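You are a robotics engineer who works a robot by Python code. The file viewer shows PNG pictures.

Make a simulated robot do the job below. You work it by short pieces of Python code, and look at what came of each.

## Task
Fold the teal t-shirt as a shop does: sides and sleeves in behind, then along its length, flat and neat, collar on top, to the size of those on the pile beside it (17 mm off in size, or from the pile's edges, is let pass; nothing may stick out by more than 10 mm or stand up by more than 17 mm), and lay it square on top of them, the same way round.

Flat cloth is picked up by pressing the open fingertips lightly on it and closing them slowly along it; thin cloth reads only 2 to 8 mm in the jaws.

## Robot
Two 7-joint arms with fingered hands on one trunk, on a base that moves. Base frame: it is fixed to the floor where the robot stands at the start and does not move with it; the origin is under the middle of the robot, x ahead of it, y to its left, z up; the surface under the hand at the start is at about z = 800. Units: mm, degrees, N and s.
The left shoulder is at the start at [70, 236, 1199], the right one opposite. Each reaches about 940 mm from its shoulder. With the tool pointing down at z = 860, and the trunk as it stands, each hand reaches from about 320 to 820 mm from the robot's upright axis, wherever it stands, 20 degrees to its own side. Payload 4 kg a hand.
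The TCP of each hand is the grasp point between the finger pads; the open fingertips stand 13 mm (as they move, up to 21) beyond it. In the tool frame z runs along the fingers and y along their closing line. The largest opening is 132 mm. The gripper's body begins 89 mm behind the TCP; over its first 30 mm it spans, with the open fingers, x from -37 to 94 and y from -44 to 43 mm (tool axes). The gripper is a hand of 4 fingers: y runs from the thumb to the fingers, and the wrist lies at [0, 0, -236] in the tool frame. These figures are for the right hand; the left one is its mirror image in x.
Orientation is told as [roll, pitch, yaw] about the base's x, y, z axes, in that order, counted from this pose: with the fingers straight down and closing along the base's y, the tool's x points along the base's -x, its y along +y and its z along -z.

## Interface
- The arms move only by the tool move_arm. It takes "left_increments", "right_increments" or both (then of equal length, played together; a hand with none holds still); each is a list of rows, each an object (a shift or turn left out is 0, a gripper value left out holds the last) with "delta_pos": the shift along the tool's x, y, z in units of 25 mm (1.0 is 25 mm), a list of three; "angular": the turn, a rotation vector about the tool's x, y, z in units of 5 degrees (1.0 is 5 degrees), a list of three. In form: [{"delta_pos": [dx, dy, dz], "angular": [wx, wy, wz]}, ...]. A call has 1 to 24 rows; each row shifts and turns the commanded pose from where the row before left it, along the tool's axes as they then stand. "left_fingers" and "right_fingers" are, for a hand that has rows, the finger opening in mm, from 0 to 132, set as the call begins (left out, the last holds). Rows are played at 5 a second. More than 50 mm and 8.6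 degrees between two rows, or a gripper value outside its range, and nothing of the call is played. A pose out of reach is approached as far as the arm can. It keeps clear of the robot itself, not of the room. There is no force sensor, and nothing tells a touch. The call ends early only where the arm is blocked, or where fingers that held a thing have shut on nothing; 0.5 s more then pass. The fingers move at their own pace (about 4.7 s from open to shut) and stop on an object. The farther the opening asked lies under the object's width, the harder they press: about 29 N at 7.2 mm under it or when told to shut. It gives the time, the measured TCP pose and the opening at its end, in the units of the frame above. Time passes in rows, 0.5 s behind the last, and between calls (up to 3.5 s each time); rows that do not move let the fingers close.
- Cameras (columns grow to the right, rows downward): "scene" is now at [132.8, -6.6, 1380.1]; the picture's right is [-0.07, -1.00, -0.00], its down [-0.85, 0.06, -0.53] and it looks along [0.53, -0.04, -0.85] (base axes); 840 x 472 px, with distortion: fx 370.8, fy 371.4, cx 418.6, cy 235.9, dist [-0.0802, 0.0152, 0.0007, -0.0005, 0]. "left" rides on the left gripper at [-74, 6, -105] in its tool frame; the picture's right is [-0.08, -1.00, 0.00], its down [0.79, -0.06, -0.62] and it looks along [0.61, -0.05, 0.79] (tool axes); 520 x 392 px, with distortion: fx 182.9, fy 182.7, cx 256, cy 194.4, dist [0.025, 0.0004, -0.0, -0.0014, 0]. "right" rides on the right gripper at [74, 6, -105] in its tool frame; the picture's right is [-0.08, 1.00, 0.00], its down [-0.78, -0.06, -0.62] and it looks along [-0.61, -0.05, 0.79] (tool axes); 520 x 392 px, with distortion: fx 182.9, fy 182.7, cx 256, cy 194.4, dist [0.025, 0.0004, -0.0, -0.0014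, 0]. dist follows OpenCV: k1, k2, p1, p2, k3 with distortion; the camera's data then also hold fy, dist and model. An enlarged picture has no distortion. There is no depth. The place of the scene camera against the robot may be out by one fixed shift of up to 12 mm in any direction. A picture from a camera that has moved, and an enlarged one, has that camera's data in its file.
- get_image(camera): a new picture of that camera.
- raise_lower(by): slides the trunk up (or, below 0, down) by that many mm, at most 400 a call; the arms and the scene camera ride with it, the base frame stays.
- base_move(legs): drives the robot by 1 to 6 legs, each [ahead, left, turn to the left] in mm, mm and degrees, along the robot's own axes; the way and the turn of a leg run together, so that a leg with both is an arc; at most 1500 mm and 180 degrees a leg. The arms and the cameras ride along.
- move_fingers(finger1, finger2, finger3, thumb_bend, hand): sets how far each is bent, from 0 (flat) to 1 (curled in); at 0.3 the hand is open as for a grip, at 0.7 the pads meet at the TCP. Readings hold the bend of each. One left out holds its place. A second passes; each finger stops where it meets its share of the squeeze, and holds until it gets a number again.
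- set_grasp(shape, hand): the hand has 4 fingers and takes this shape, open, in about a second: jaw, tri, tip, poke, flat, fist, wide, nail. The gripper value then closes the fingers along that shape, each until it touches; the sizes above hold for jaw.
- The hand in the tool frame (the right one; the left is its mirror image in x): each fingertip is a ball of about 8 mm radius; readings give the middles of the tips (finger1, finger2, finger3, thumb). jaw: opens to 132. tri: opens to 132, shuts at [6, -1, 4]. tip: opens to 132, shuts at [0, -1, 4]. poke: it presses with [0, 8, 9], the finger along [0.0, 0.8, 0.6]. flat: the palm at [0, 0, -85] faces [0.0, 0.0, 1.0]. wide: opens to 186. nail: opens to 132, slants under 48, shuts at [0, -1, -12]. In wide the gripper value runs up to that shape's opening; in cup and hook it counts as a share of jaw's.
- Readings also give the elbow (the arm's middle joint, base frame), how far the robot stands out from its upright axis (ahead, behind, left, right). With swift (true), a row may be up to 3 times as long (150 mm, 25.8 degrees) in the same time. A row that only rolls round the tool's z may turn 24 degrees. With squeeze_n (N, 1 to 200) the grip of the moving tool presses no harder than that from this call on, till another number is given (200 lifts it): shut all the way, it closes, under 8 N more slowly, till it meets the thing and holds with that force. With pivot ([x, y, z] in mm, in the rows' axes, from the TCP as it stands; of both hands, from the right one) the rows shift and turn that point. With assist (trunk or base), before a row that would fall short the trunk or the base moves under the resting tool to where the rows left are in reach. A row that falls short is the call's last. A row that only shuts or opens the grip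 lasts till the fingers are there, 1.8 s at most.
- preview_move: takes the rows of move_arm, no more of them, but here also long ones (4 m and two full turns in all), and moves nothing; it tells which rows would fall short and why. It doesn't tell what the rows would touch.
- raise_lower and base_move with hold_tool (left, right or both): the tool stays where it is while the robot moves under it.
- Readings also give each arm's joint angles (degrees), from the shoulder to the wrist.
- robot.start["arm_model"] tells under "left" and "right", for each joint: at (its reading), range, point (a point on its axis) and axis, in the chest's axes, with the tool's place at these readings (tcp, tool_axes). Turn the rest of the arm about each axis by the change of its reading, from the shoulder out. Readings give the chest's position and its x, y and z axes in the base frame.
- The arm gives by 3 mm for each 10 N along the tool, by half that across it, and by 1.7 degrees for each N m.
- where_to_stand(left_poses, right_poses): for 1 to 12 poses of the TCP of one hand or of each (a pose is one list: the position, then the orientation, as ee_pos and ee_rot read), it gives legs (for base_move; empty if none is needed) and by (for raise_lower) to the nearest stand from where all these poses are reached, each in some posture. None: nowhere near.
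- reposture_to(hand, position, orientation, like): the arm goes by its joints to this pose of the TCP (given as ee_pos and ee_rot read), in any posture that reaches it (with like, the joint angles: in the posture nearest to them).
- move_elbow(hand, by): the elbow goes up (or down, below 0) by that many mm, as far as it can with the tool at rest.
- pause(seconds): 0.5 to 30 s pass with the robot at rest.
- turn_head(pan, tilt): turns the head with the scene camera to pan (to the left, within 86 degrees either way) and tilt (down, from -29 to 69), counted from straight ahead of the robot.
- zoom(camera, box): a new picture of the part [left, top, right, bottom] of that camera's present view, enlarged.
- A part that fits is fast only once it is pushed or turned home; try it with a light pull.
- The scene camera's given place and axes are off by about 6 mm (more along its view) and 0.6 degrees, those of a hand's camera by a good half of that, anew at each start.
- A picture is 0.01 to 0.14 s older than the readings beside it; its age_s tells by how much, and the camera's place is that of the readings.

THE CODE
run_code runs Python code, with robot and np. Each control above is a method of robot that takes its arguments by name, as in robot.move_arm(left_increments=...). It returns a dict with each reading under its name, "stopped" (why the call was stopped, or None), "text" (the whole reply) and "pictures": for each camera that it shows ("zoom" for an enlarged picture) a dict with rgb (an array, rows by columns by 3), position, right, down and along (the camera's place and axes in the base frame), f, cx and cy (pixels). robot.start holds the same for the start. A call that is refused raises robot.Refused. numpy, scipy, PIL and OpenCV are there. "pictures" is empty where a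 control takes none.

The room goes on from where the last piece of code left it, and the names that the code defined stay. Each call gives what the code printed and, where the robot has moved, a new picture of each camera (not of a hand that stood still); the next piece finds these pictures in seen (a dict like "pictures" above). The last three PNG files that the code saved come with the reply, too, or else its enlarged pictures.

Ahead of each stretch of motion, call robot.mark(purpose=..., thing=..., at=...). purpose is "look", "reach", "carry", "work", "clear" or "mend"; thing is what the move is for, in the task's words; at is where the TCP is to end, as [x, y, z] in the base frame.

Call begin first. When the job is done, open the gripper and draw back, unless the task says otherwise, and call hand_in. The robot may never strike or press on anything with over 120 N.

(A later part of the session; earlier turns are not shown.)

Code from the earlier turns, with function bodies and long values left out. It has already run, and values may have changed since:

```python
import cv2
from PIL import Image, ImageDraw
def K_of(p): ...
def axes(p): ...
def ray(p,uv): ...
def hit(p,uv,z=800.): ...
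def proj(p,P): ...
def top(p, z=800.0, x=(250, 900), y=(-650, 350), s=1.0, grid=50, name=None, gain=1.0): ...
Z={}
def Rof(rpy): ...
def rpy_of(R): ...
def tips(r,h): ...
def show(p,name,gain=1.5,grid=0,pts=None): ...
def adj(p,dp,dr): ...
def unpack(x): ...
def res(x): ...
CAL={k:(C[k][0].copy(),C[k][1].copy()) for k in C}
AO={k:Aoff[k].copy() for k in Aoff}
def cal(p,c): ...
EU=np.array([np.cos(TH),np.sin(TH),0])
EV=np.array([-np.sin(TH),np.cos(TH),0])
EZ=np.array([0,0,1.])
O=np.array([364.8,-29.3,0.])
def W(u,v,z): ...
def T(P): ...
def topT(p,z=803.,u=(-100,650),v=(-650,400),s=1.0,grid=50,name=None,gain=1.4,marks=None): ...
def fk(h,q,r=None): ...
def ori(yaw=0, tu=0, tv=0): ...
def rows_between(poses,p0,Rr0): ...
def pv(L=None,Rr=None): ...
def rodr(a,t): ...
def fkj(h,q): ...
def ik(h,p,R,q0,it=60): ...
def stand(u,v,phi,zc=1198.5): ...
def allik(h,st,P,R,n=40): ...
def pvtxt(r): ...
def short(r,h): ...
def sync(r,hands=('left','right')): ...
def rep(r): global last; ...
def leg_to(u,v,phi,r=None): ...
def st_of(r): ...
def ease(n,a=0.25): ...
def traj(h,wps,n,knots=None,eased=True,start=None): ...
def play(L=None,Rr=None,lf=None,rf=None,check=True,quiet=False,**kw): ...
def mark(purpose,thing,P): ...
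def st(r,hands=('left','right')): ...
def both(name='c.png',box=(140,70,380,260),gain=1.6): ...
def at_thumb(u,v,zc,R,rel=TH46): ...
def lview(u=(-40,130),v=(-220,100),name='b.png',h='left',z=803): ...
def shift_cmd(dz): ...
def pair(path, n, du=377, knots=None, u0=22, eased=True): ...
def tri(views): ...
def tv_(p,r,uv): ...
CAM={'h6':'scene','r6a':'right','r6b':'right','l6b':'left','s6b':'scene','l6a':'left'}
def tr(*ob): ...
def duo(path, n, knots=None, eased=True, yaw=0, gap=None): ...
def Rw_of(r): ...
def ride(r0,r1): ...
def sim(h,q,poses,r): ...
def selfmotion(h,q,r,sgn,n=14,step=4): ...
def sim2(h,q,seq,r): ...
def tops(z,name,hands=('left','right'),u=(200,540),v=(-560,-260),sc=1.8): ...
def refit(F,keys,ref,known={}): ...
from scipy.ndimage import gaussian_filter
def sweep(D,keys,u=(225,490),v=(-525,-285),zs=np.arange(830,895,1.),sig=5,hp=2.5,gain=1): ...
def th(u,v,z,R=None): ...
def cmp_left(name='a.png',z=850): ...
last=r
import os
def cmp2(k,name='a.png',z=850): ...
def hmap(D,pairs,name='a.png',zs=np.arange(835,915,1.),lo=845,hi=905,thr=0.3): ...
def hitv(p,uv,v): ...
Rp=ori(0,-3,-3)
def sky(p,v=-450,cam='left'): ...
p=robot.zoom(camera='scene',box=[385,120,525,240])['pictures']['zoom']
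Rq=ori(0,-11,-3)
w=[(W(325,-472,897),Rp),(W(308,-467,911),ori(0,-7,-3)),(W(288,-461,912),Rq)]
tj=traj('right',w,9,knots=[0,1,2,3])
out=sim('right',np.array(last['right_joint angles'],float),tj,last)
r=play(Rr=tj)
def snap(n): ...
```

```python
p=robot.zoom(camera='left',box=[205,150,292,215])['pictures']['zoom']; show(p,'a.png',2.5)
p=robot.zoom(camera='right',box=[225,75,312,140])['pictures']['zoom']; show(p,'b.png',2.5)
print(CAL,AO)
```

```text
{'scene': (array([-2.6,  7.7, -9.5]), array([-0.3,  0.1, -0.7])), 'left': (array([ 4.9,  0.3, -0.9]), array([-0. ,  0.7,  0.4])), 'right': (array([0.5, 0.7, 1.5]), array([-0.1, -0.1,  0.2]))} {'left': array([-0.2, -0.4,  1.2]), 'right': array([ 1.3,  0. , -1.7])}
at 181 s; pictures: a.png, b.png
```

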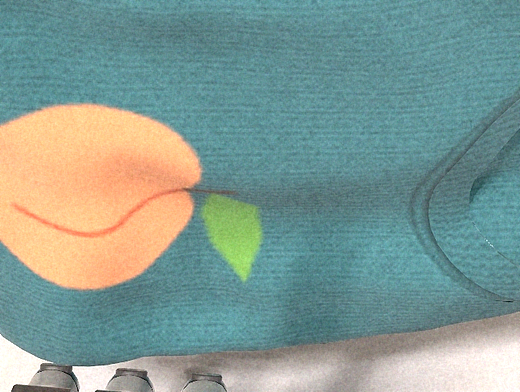

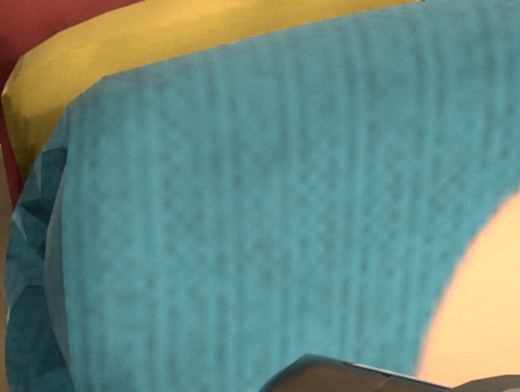

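```python
Rq=ori(0,-5.5,-3)
w=[(W(289,-463,890),ori(0,-8.5,-3)),(W(291,-465,872),Rq)]
tj=traj('right',w,9,knots=[0,1,2])
out=sim('right',np.array(last['right_joint angles'],float),tj,last); print([o_[2] for o_ in out],[float(o_[0][5].round()) for o_ in out],min(o_[1][3][1] for o_ in out).round())
mark('mend','teal t-shirt',w[-1][0])
r=play(Rr=tj)
st(r,('right',)); print(T(tips(r,'right')))
p=robot.zoom(camera='scene',box=[385,120,525,240])['pictures']['zoom']; show(p,'s.png',2.0)
both('c.png',box=(140,60,380,250))
```

```text
[True, True, True, True, True, True, True, True, True] [-111.0, -110.0, -110.0, -110.0, -109.0, -109.0, -109.0, -109.0, -109.0] -351.0
t 183.3 base T [-235.  -69.] -20.3 chest z 1286.3 out [660.0, 290.0, 410.0, 300.0]
 left: T [ 298.9 -245.4  990.5] err [-0.1 -0.  -0.3] rot [-10.1  14.8  88.2] w 68.9 elb [ 261.  116. 1318.] q [ 96.  24. -97. 102. -71.  -8.   8.]
 right: T [ 291.6 -464.9  871.3] err [ 0.6  0.1 -0.7] rot [ 3.3 -5.6 -0.3] w 19.8 elb [ -55. -351. 1001.] q [  29.   -6.    4.   83.   -7. -108. -105.]
  right cmd z 872.0 err [ 0.6  0.1 -0.7] tipz [857.5 859.6 861.4 858. ] rel [ 18.    4.7  17.6   4.8  18.1   5.2 -19.6   4.3] bend [0.64, 0.64, 0.64, 0.64] w 19.8 rot [ 3.3 -5.6 -0.3]
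[[ 269.9 -446.5  865.5]
 [ 292.3 -447.1  867.6]
 [ 314.7 -446.7  869.4]
 [ 292.8 -484.2  866. ]]
at 183 s; pictures: scene, right, s.png, c.png
```

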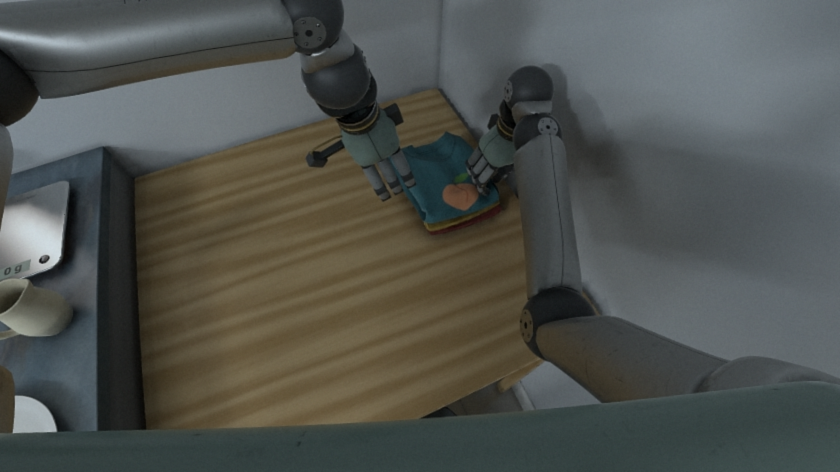

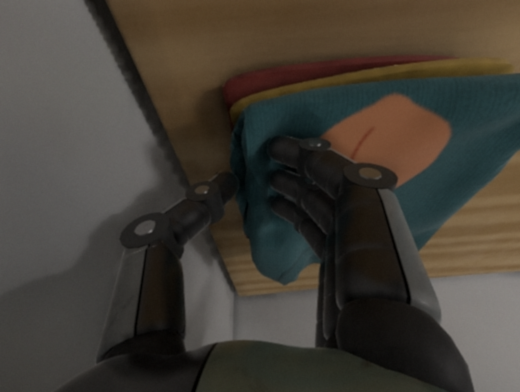

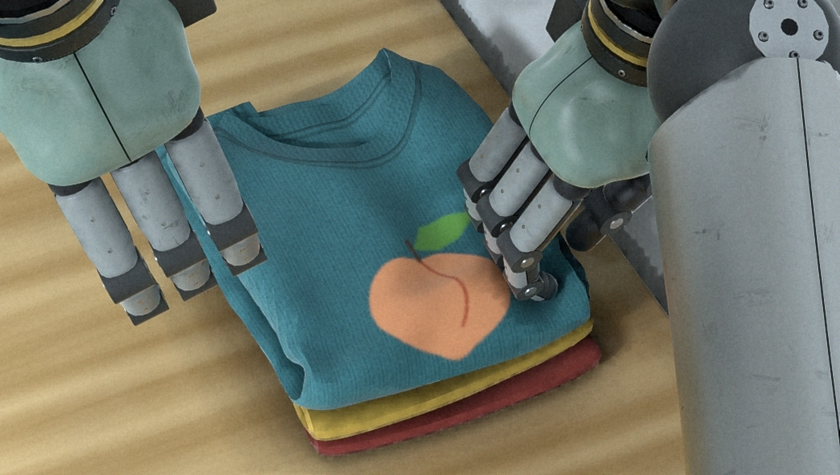

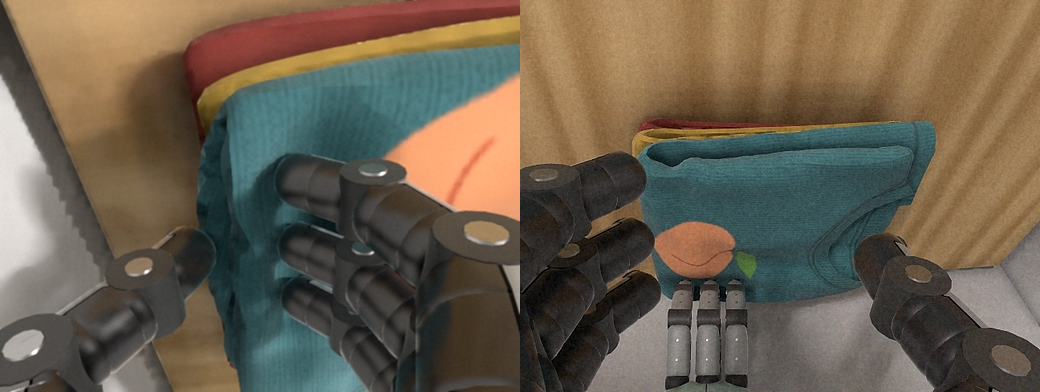

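```python
w=[(W(292,-465,895),ori(0,-6.5,-3)),(W(315,-468,935),ori(0,-9,-3)),(W(340,-472,955),ori(0,-9,-2))]
tj=traj('right',w,10,knots=[0,1,2,2.8])
out=sim('right',np.array(last['right_joint angles'],float),tj,last); print([o_[2] for o_ in out],[float(o_[0][5].round()) for o_ in out],min(o_[1][3][1] for o_ in out).round())
mark('clear','teal t-shirt',w[-1][0])
r=play(Rr=tj)
snap(19)
show(Z['s19'],'s.png',2.0)
print(np.arange(250,451,20))
for k in('l13','l18','l19'): print(k,sky(Z[k]))
show(Z['l19'],'a.png',2.0,grid=50)
topT(cal(Z['r19'],'right'),z=858,u=(200,500),v=(-530,-270),s=2.8,grid=10,name='b.png',gain=2.2)
```

```text
[True, True, True, True, True, True, True, True, True, True] [-109.0, -109.0, -110.0, -111.0, -112.0, -112.0, -112.0, -112.0, -112.0, -112.0] -364.0
t 185.8 base T [-235.  -69.] -20.3 chest z 1286.2 out [710.0, 290.0, 410.0, 300.0]
 left: T [ 298.8 -245.6  990.5] err [-0.2 -0.2 -0.3] rot [-10.1  14.8  88.2] w 68.9 elb [ 261.  116. 1318.] q [ 96.  24. -97. 102. -71.  -8.   8.]
 right: T [ 340.7 -472.5  952.8] err [ 0.7 -0.5 -2.2] rot [ 2.3 -8.9 -0.2] w 19.8 elb [  -7. -364. 1042.] q [  40.   -7.    4.   80.   -7. -111. -103.]
[250 270 290 310 330 350 370 390 410 430 450]
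l13 [869. 879. 881. 878. 874. 878. 882. 861. 869. 866. 866.]
l18 [869. 880. 878. 880. 880. 879. 875. 872. 871. 866. 866.]
l19 [871. 877. 878. 879. 879. 878. 878. 874. 870. 865. 866.]
at 186 s; pictures: scene, right, s.png, a.png, b.png
```

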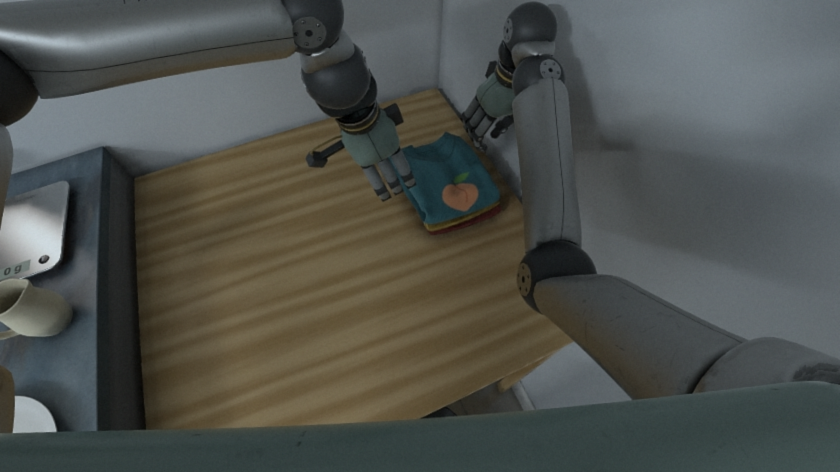

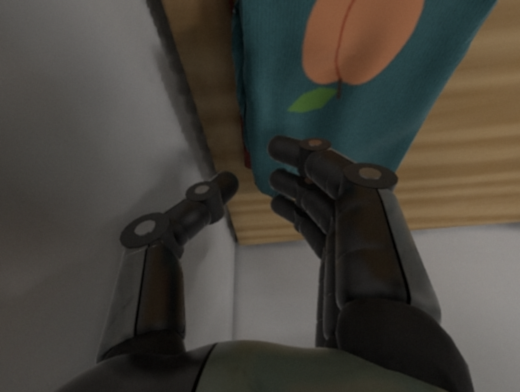

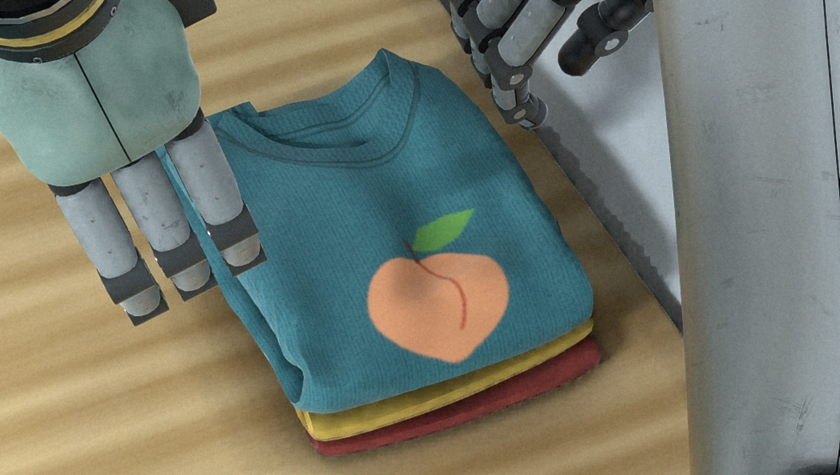

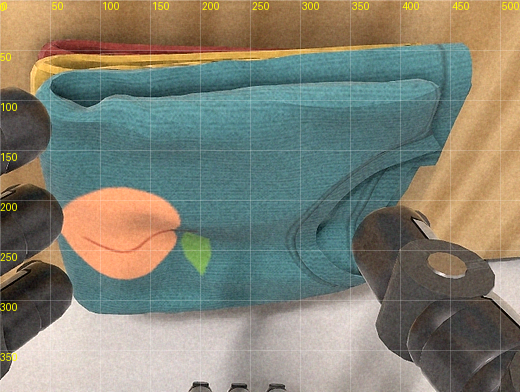

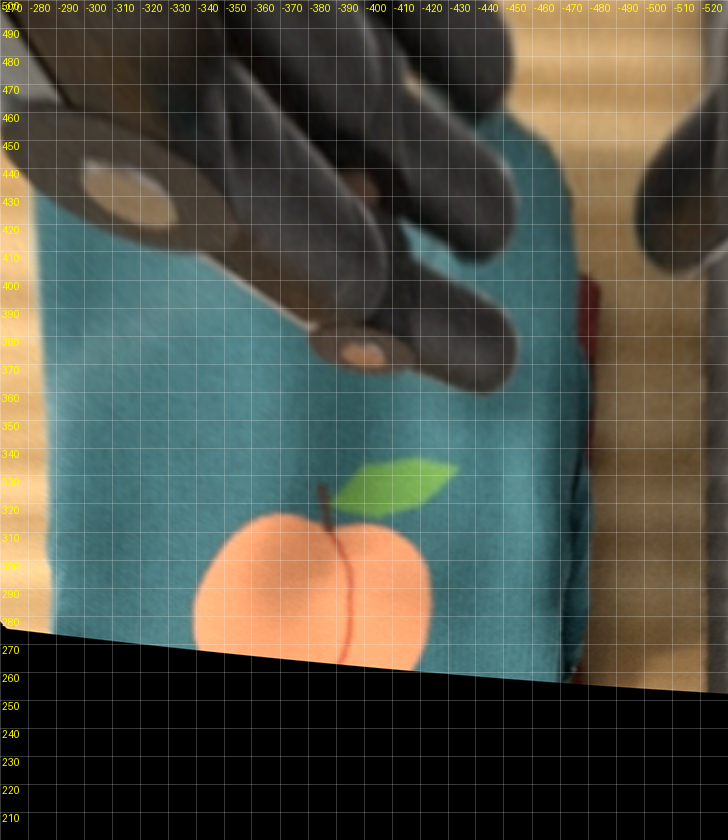

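```python
def tiles(cam,box,w,h):
    out=[]
    x0,y0,x1,y1=box
    nx=int(np.ceil((x1-x0-w)/(w*0.88)))+1; ny=int(np.ceil((y1-y0-h)/(h*0.88)))+1
    for y in np.linspace(y0,y1-h,max(ny,1)):
        for x in np.linspace(x0,x1-w,max(nx,1)):
            out.append(robot.zoom(camera=cam,box=[int(x),int(y),int(x)+w,int(y)+h])['pictures']['zoom'])
    return out
TL={'l':tiles('left',(190,115,335,215),88,66),'s':tiles('scene',(392,128,512,232),140,79),'r':tiles('right',(225,0,510,205),130,98)}
print({k:len(v) for k,v in TL.items()})
CN={'l':'left','s':'scene','r':'right'}
def samp(tl,P):
    # P: (...,3) base points -> rgb from best tile
    sh=P.shape[:-1]; out=np.zeros(sh+(3,),np.float32); best=np.full(sh,-1e9)
    for p in tl:
        uv=proj(p,P.reshape(-1,3)).reshape(sh+(2,)).astype(np.float32)
        H,Wd=p['rgb'].shape[:2]
        m=np.minimum(np.minimum(uv[...,0],Wd-1-uv[...,0]),np.minimum(uv[...,1],H-1-uv[...,1]))
        im=cv2.remap(p['rgb'],uv[...,0],uv[...,1],cv2.INTER_LINEAR)
        k=(m>best)&(m>0); out[k]=im[k]; best=np.where(k,m,best)
    return out
def grid(u,v,s):
    U=u[1]-(np.arange(int((u[1]-u[0])*s))+.5)/s; V=v[1]-(np.arange(int((v[1]-v[0])*s))+.5)/s
    return np.meshgrid(U,V,indexing='ij')
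UU,VV=grid((230,480),(-495,-275),2.4)
P=O+UU[...,None]*EU+VV[...,None]*EV+866*EZ
ims=[]
for k in 'lsr':
    im=samp([cal(p,CN[k]) for p in TL[k]],P)
    g=np.log(im.sum(2)+20); g=gaussian_filter(g,(4,0.7))-gaussian_filter(g,(5,5))
    ims.append(np.clip(128+g*2500,0,255).astype(np.uint8))
Image.fromarray(np.hstack(ims)).save('a.png')
```

```text
{'l': 4, 's': 2, 'r': 9}
at 186 s; pictures: a.png
```

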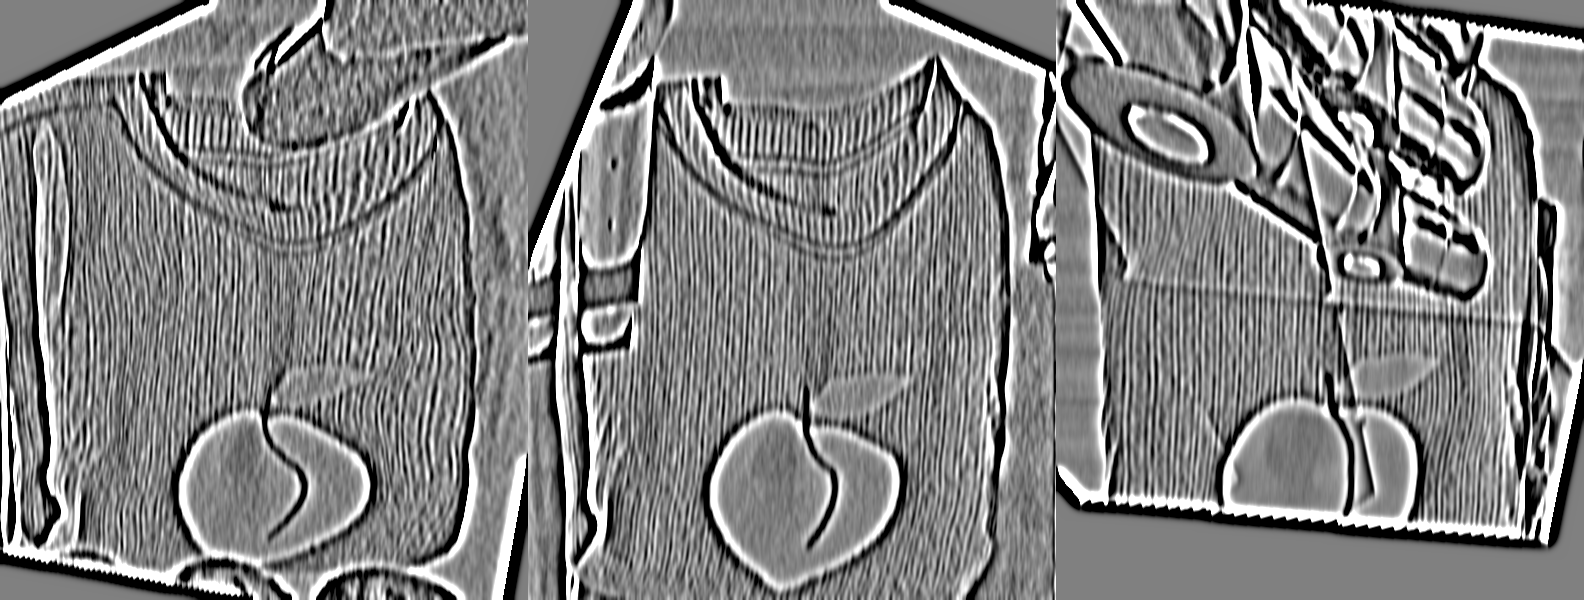

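```python
from scipy.ndimage import median_filter
def feat(tl,P,s):
    im=samp(tl,P); g=np.log(im.sum(2)+20)
    g=gaussian_filter(g,(1.2*s,0.25*s))-gaussian_filter(g,(1.5*s,1.8*s))
    n=np.sqrt(gaussian_filter(g*g,3*s))+1e-3
    return g/n
def cvol(TLc,pairs,z0,dz,UU,VV,s,win=(5,4)):
    vols={p:[] for p in pairs}
    ks=set(''.join(pairs))
    for d in dz:
        P=O+UU[...,None]*EU+VV[...,None]*EV+(z0+d)[...,None]*EZ
        F={k:feat(TLc[k],P,s) for k in ks}
        for p in pairs:
            c=gaussian_filter(F[p[0]]*F[p[1]],(win[0]*s,win[1]*s))
            vols[p].append(c[::int(2*s),::int(2*s)])
    return {p:np.array(v) for p,v in vols.items()}
TLc={k:[cal(p,CN[k]) for p in TL[k]] for k in TL}
s=2.0
UU,VV=grid((236,470),(-482,-288),s)
dz=np.arange(-18,22,0.7)
import time; t0=time.time()
V=cvol(TLc,['ls','sr','lr'],np.full(UU.shape,864.),dz,UU,VV,s)
print(time.time()-t0)
# show cross-sections
rows=[]
for uu in (260,290,320,350,380,410):
    i=int((470-uu)/2)
    rows.append(np.hstack([np.pad(np.clip(V[p][::-1,i,:]*400+40,0,255),((1,1),(1,1)),constant_values=255) for p in V]))
im=cv2.resize(np.vstack(rows).astype(np.uint8),None,fx=4,fy=2.5,interpolation=cv2.INTER_LINEAR)
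Image.fromarray(im).save('a.png')
```

```text
15.118614196777344
at 186 s; pictures: a.png
```

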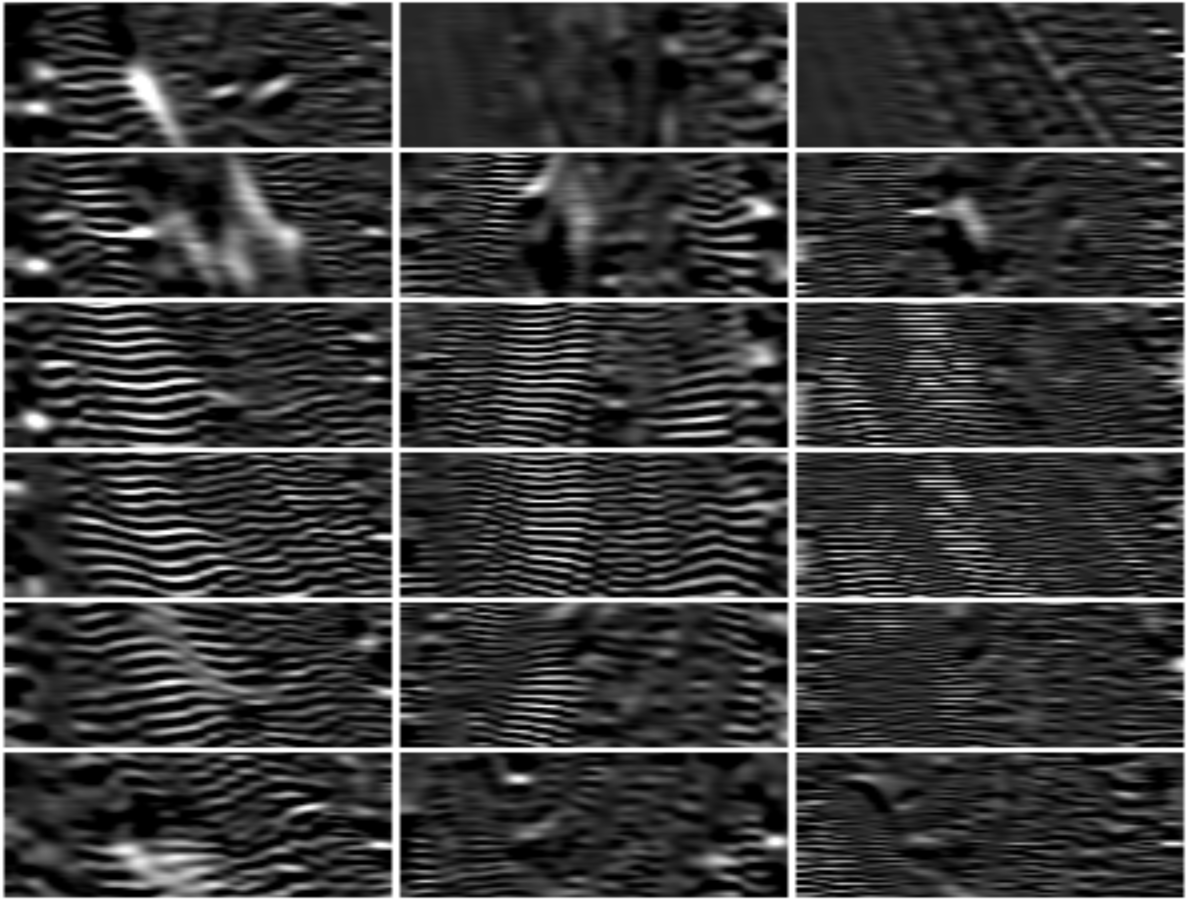

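```python
Z['r19z']=robot.zoom(camera='right',box=[220,0,440,166])['pictures']['zoom']; CAM['r19z']='right'
show(Z['r19z'],'b.png',2.2,grid=50)
def masks(p):
    im=p['rgb'].astype(float); R_,G_,B_=im[...,0],im[...,1],im[...,2]
    return (G_>1.25*R_)&(G_>1.5*B_), (R_>1.35*G_)&(R_>1.7*B_)&(R_>75)&(G_>1.15*B_)
for k in('s19','l19','r19z'):
    lf,pe=masks(Z[k]); 
    n,lab,stt,cen=cv2.connectedComponentsWithStats(lf.astype(np.uint8)); i=1+stt[1:,4].argmax()
    yy,xx=np.where(lab==i); pc=cal(Z[k],CAM[k]); H=T(hit(pc,np.c_[xx,yy],864)); j=H[:,1].argmin(); j2=H[:,1].argmax()
    print(k,'leaf tip',xx[j],yy[j],'base',xx[j2],yy[j2])
```

```text
s19 leaf tip 470 211 base 414 249
l19 leaf tip 202 272 base 187 233
r19z leaf tip 164 253 base 279 211
at 186 s; pictures: b.png
```

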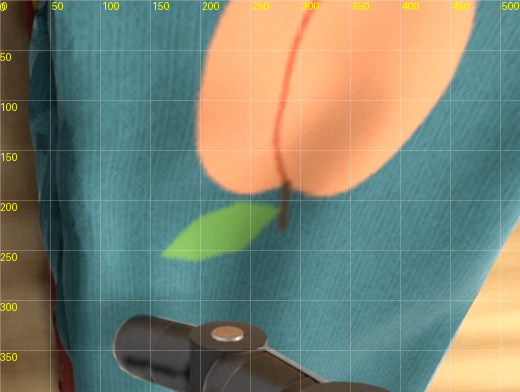

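```python
for nm,a,b,c in [('tip',(473,209),(202,275),(161,254)),('base',(414,249),(184,233),(280,210))]:
    print(nm,tr(('s19',a),('l19',b),('r19z',c)),tr(('s19',a),('l19',b)),tr(('l19',b),('r19z',c)),tr(('s19',a),('r19z',c)))
# tangents in (v,z) per u
def tealmask(p):
    im=p['rgb'].astype(float)
    t=(im[...,2]>1.25*im[...,0]+2)&(im[...,1]>1.2*im[...,0]+2)
    return cv2.morphologyEx(t.astype(np.uint8),cv2.MORPH_OPEN,np.ones((2,2)))>0
def inside(p,c,P,m=None):
    pc=cal(p,c); uv=proj(pc,P.reshape(-1,3)); m=tealmask(p) if m is None else m
    x=np.round(uv[:,0]).astype(int); y=np.round(uv[:,1]).astype(int)
    ok=(x>=0)&(x<m.shape[1])&(y>=0)&(y<m.shape[0]); o=np.zeros(len(x),bool); o[ok]=m[y[ok],x[ok]]
    return o.reshape(P.shape[:-1])
ims=[]
for uu in (265,290,320,350,380,410):
    vv,zz=np.meshgrid(np.arange(-420,-495,-.2),np.arange(900,830,-.2))
    P=O+uu*EU+vv[...,None]*EV+zz[...,None]*EZ
    im=np.stack([inside(Z[k],CAM[k],P) for k in('s19','l19','r19')],-1)*200
    I=Image.fromarray(im.astype(np.uint8)); d=ImageDraw.Draw(I,'RGBA')
    for z_ in range(840,900,10): d.line([(0,(900-z_)*5),(375,(900-z_)*5)],fill=(0,0,0,90)); d.text((0,(900-z_)*5),str(z_),fill=(0,0,0))
    for v_ in range(-430,-495,-10): d.line([((-420-v_)*5,0),((-420-v_)*5,350)],fill=(0,0,0,90)); d.text(((-420-v_)*5,335),str(v_),fill=(255,128,0))
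    d.text((300,5),'u=%d'%uu,fill=(255,255,0)); ims.append(np.array(I))
Image.fromarray(np.vstack([np.hstack(ims[:3]),np.hstack(ims[3:])])).save('a.png')
```

```text
tip (array([ 326. , -435.8,  863.9]), [2.3, 2.0, 3.9]) (array([ 325. , -437.7,  861.6]), [0.4, 0.4]) (array([ 326.8, -434.7,  864.7]), [2.8, 2.8]) (array([ 326.8, -436.1,  864.5]), [3.0, 3.0])
base (array([ 313.2, -392. ,  864.9]), [2.8, 2.2, 4.3]) (array([ 312.3, -394.5,  861.7]), [0.6, 0.6]) (array([ 314.3, -390.5,  865.6]), [3.0, 3.0]) (array([ 313.8, -392.6,  866.1]), [3.5, 3.5])
at 186 s; pictures: a.png
```

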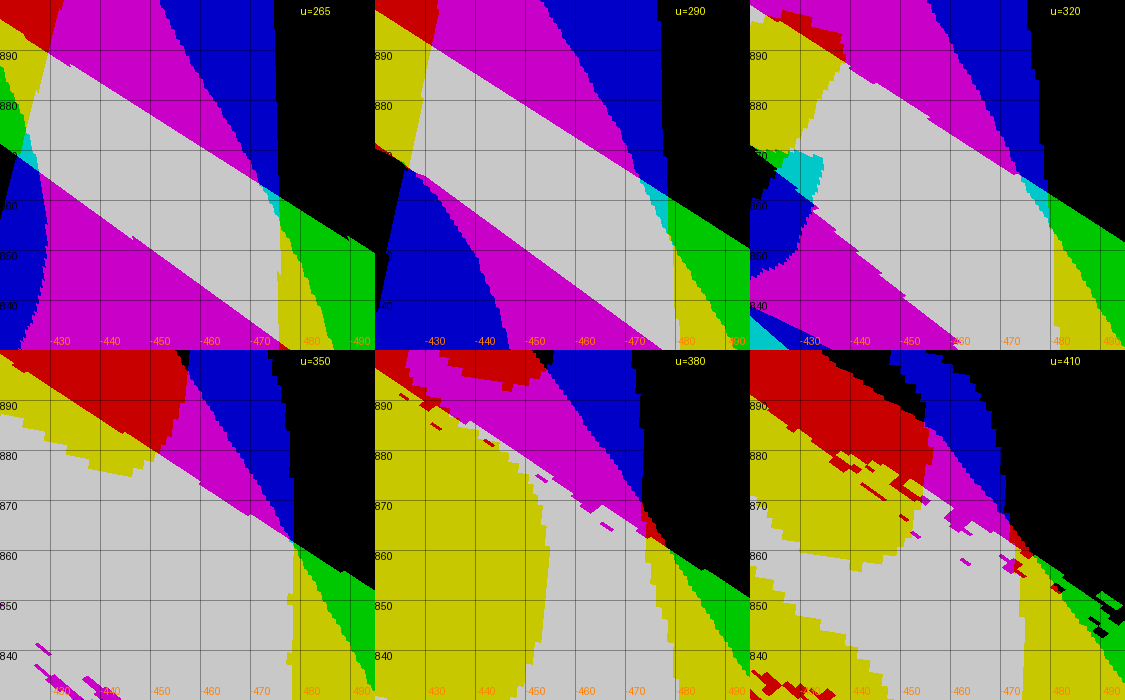

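```python
ims=[]
for k,box in (('r17',(235,190,315,260)),('r18',(235,190,315,260))):
    im=Z[k]['rgb'][box[1]:box[3],box[0]:box[2]]
    ims.append(np.clip(cv2.resize(im,None,fx=7,fy=7,interpolation=cv2.INTER_CUBIC)*2.5,0,255).astype(np.uint8))
Image.fromarray(np.hstack(ims)).save('a.png')
p=robot.zoom(camera='scene',box=[405,122,475,162])['pictures']['zoom']; Z['s19z']=p; CAM['s19z']='scene'; show(p,'s.png',2.3,grid=50)
p=robot.zoom(camera='left',box=[260,150,330,203])['pictures']['zoom']; Z['l19z']=p; CAM['l19z']='left'; show(p,'b.png',2.3,grid=50)
```

```text
at 186 s; pictures: a.png, s.png, b.png
```

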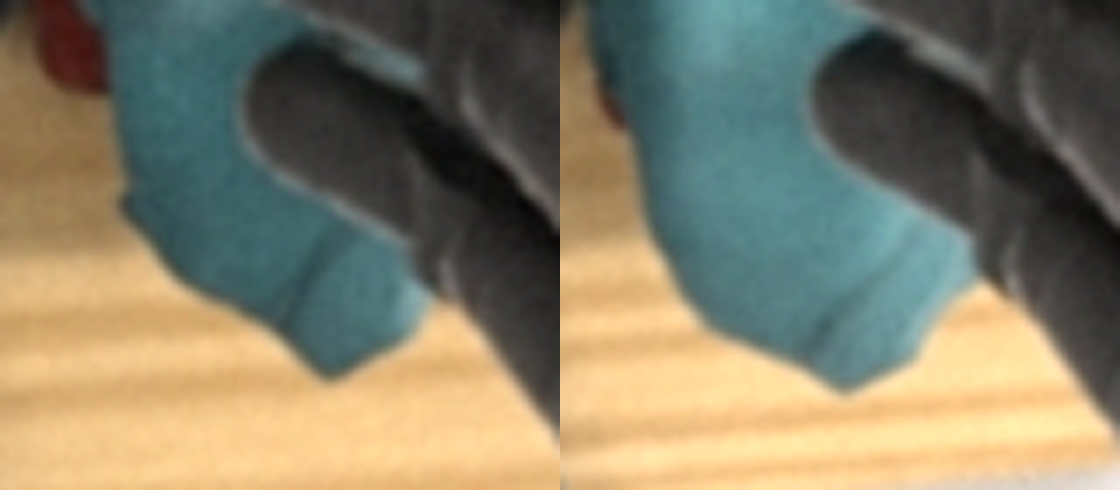

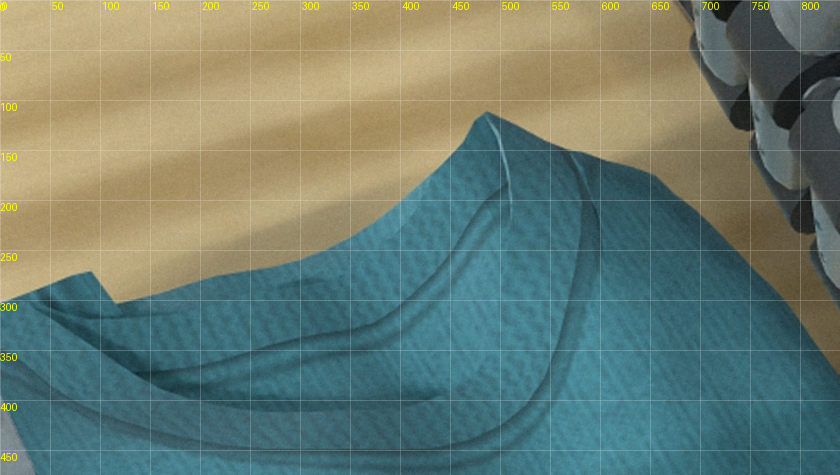

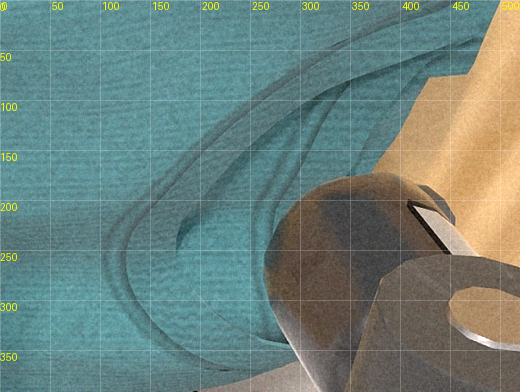

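```python
f=lambda x,y:(235+(x+.5)/7-.5,190+(y+.5)/7-.5)
print('peak',tr(('s19z',(487,112)),('r18',f(847-560,393))),tr(('s19z',(487,112)),('r17',f(331,380))),tr(('r18',f(847-560,393)),('r17',f(331,380))))
print('seam end',tr(('s19z',(575,152)),('r18',f(812-560,365))),tr(('s19z',(575,152)),('r17',f(283,332))))
print('shoulder',tr(('s19z',(655,176)),('r18',f(700-560,322))))
print('inner seam start',tr(('s19z',(512,218)),('l19z',(200,298))),'back seam',tr(('s19z',(508,186)),('l19z',(252,325))))
print('left flap corner',tr(('s19z',(91,272)),('l19z',(467,73))),'notch',tr(('s19z',(116,304)),('l19z',(430,78))))
print('front/back meet',tr(('s19z',(133,373)),('l19z',(350,80))))
pl=cal(Z['l19z'],'left')
for v in(-440,-450,-460): print(v,hitv(pl,[(200,390),(240,372),(285,363)],v).tolist())
```

```text
peak (array([ 442.8, -439. ,  881.7]), [2.0, 2.0]) (array([ 443.7, -439. ,  882.5]), [3.0, 3.0]) (array([ 457. , -439. ,  876.9]), [0.2, 0.2])
seam end (array([ 421.5, -446.8,  885.9]), [1.3, 1.3]) (array([ 423.6, -447.7,  886.1]), [3.0, 3.0])
shoulder (array([ 422. , -466.4,  873.4]), [2.5, 2.5])
inner seam start (array([ 413.4, -430.1,  867.7]), [9.4, 9.4]) back seam (array([ 425.7, -435.6,  869.7]), [4.7, 4.7])
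left flap corner (array([ 466. , -363.6,  845.2]), [0.0, 0.0]) notch (array([ 456.5, -364.9,  844.8]), [0.2, 0.2])
front/back meet (array([ 430.2, -357.1,  852.9]), [0.3, 0.3])
-440 [[404.3, -440.0, 882.7], [417.1, -440.0, 877.9], [430.7, -440.0, 876.2]]
-450 [[408.5, -450.0, 876.2], [421.6, -450.0, 871.3], [435.7, -450.0, 869.5]]
-460 [[412.6, -460.0, 869.8], [426.2, -460.0, 864.7], [440.7, -460.0, 862.9]]
at 186 s; pictures: none, as the robot has not moved
```

```python
Rq=ori(0,-3,-3)
w=[(W(395,-460,930),ori(0,-6,-3)),(W(427,-452,902),Rq),(W(429,-452,873),Rq)]
tj=traj('right',w,14,knots=[0,1.2,2.2,3.2])
out=sim('right',np.array(last['right_joint angles'],float),tj,last); print([o_[2] for o_ in out],out[-1][0].round(),min(o_[1][3][1] for o_ in out).round())
mark('mend','teal t-shirt',w[-1][0])
r=play(Rr=tj)
if r:
    st(r,('right',)); print(T(tips(r,'right')))
    p=robot.zoom(camera='scene',box=[385,120,525,240])['pictures']['zoom']; show(p,'s.png',2.0)
    both('c.png',box=(140,90,380,280))
```

```text
[True, True, True, True, True, True, True, True, True, True, True, True, True, True] [  62.   -7.    0.   26.   -3.  -86. -101.] -384.0
t 189.2 base T [-235.  -69.] -20.3 chest z 1286.2 out [800.0, 290.0, 410.0, 300.0]
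 left: T [ 298.9 -245.5  990.4] err [-0.1 -0.1 -0.4] rot [-10.1  14.8  88.2] w 68.9 elb [ 261.  116. 1318.] q [ 96.  24. -97. 102. -71.  -8.   8.]
 right: T [ 432.  -452.3  870.7] err [ 3.  -0.3 -2.3] rot [ 3.4 -3.   0. ] w 19.8 elb [  68. -386. 1163.] q [  64.   -7.    0.   22.   -4.  -84. -100.]
  right cmd z 873.0 err [ 3.  -0.3 -2.3] tipz [857.9 859.  859.  857.3] rel [ 18.    4.7  17.6   4.8  18.7   6.1 -19.6   4.3] bend [0.64, 0.64, 0.63, 0.64] w 19.8 rot [ 3.4 -3.   0. ]
[[ 410.  -434.1  865.9]
 [ 432.4 -434.5  867. ]
 [ 455.8 -433.3  867. ]
 [ 433.  -471.7  865.3]]
at 189 s; pictures: scene, right, s.png, c.png
```

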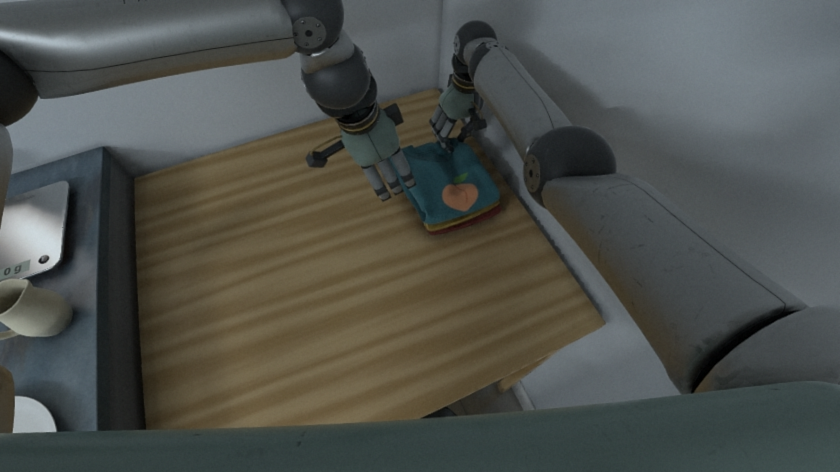

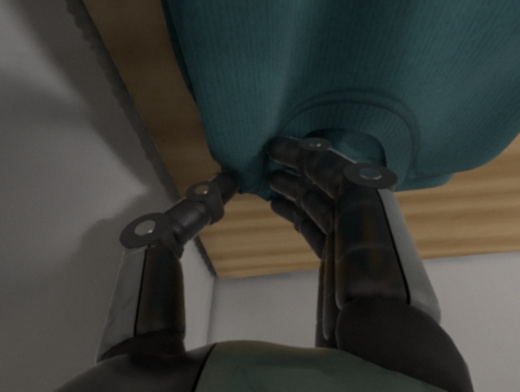

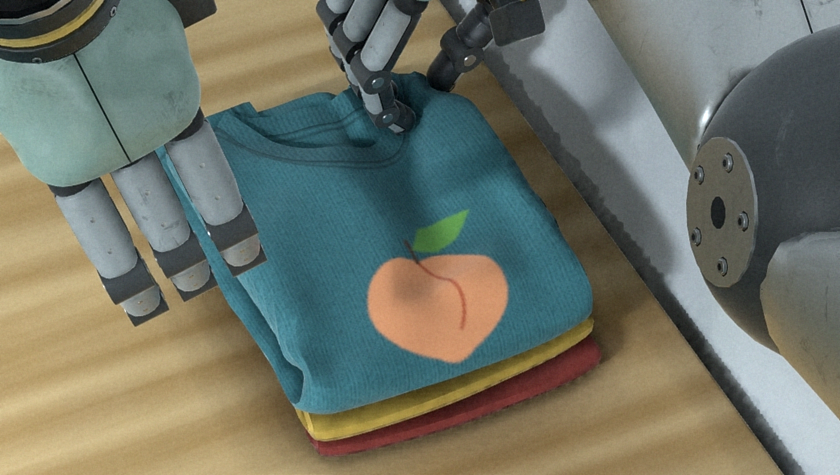

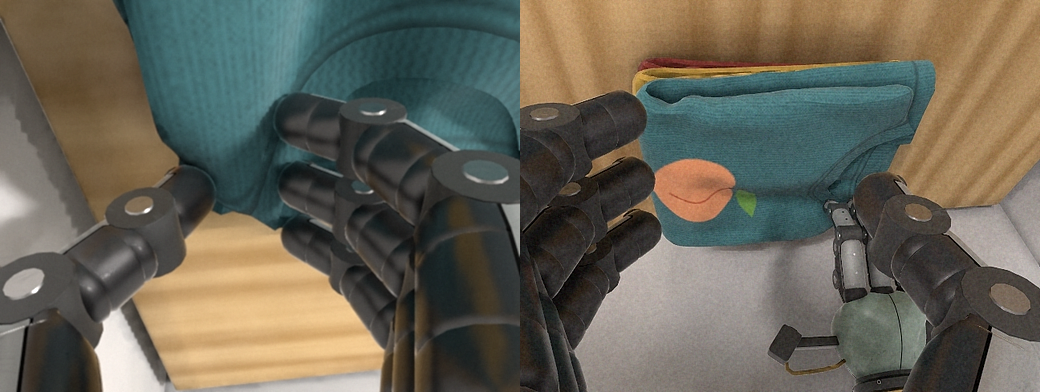

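```python
w=[(W(428,-459,870),Rq),(W(427,-459.5,895),Rq),(W(395,-462,930),ori(0,-7,-3)),(W(350,-470,950),ori(0,-9,-2))]
tj=traj('right',w,17,knots=[0,1.1,2.3,3.2,4.2])
mark('mend','teal t-shirt',w[-1][0])
r=play(Rr=tj)
snap(20)
Z['s20z']=robot.zoom(camera='scene',box=[405,122,475,162])['pictures']['zoom']; CAM['s20z']='scene'
Image.fromarray(np.clip(np.vstack([Z['s19z']['rgb'],Z['s20z']['rgb']])*2.3,0,255).astype(np.uint8)).save('b.png')
show(Z['s20'],'s.png',2.0)
print(np.arange(250,451,20))
for k in('l19','l20'): print(k,sky(Z[k]))
show(Z['l20'],'a.png',2.0,grid=50)
```

```text
t 193.1 base T [-235.  -69.] -20.3 chest z 1286.2 out [720.0, 290.0, 410.0, 300.0]
 left: T [ 299.  -245.6  990.3] err [ 0.1 -0.3 -0.5] rot [-10.1  14.8  88.2] w 68.9 elb [ 261.  116. 1318.] q [ 96.  24. -97. 102. -71.  -8.   8.]
 right: T [ 350.1 -470.3  947.7] err [ 0.1 -0.3 -2.3] rot [ 2.3 -9.   0.1] w 19.7 elb [  -2. -362. 1046.] q [  41.   -7.    5.   77.  -11. -110. -100.]
[250 270 290 310 330 350 370 390 410 430 450]
l19 [871. 877. 878. 879. 879. 878. 878. 874. 870. 865. 866.]
l20 [871. 877. 878. 880. 880. 881. 883. 881. 873. 863. 860.]
at 193 s; pictures: scene, right, b.png, s.png, a.png
```

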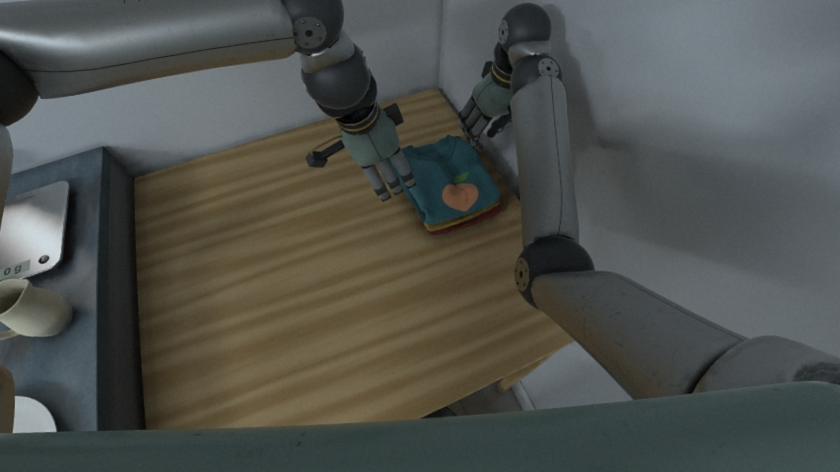

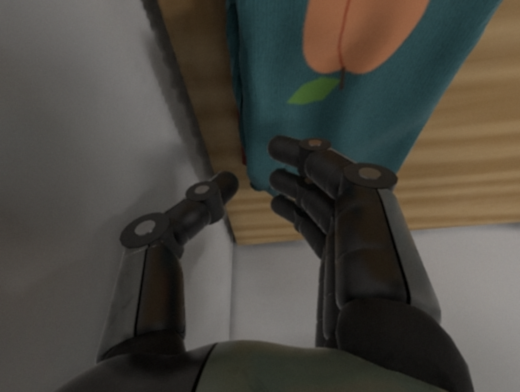

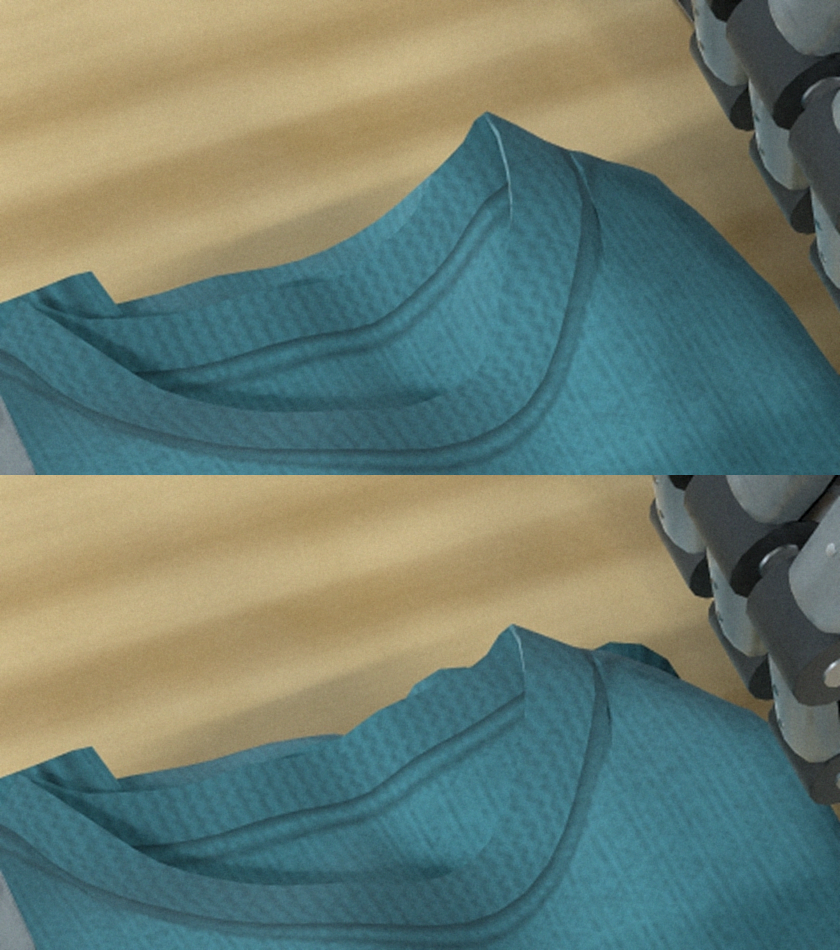

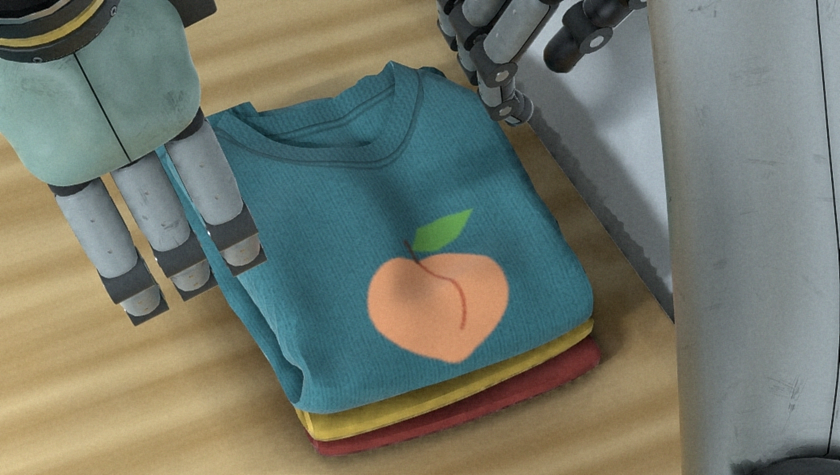

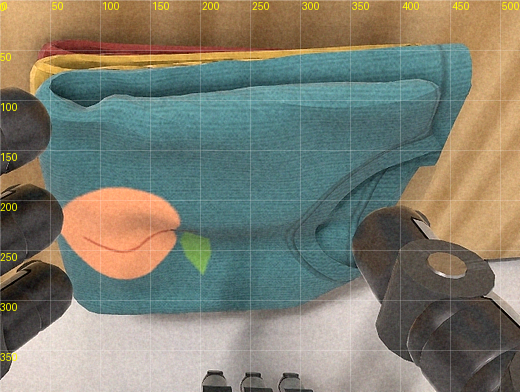

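```python
ims=[]
for k in('r19','r20'):
    topT(cal(Z[k],'right'),z=856,u=(240,480),v=(-510,-410),s=4,grid=10,name='tmp.png',gain=2.8); ims.append(np.array(Image.open('tmp.png')))
tl=[cal(p,'right') for p in tiles('right',(215,0,303,215),88,66)]
UU,VV=grid((240,480),(-510,-410),4); im=samp(tl,O+UU[...,None]*EU+VV[...,None]*EV+856*EZ); ims.append(np.clip(im*3,0,255).astype(np.uint8))
os.remove('tmp.png')
Image.fromarray(np.hstack(ims)).save('a.png')
```

```text
at 193 s; pictures: a.png
```

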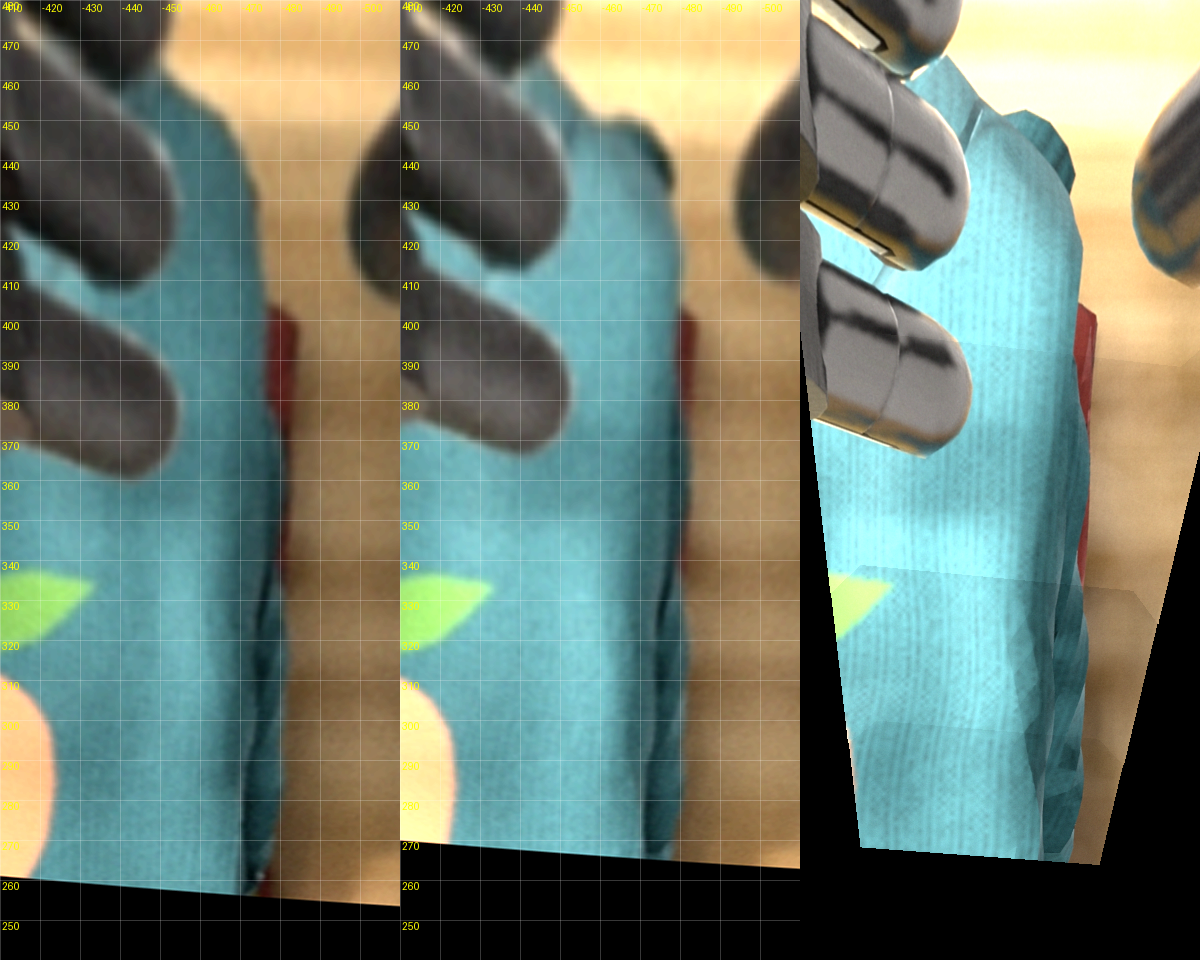

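```python
p=robot.zoom(camera='left',box=[245,108,335,176])['pictures']['zoom']; Z['l20a']=p; CAM['l20a']='left'
p2=robot.zoom(camera='left',box=[185,108,275,176])['pictures']['zoom']; Z['l20b']=p2; CAM['l20b']='left'
show(p2,'t1.png',2.4,grid=50); show(p,'t2.png',2.4,grid=50)
Image.fromarray(np.hstack([np.array(Image.open('t1.png')),np.array(Image.open('t2.png'))])).resize((1560,588),Image.BICUBIC).save('a.png')
os.remove('t1.png'); os.remove('t2.png')
show(Z['s11'],'s.png',2.2,grid=50)
print(T(Z['s11']['position']))
```

```text
[-110.2 -121.3 1637.3]
at 193 s; pictures: a.png, s.png
```

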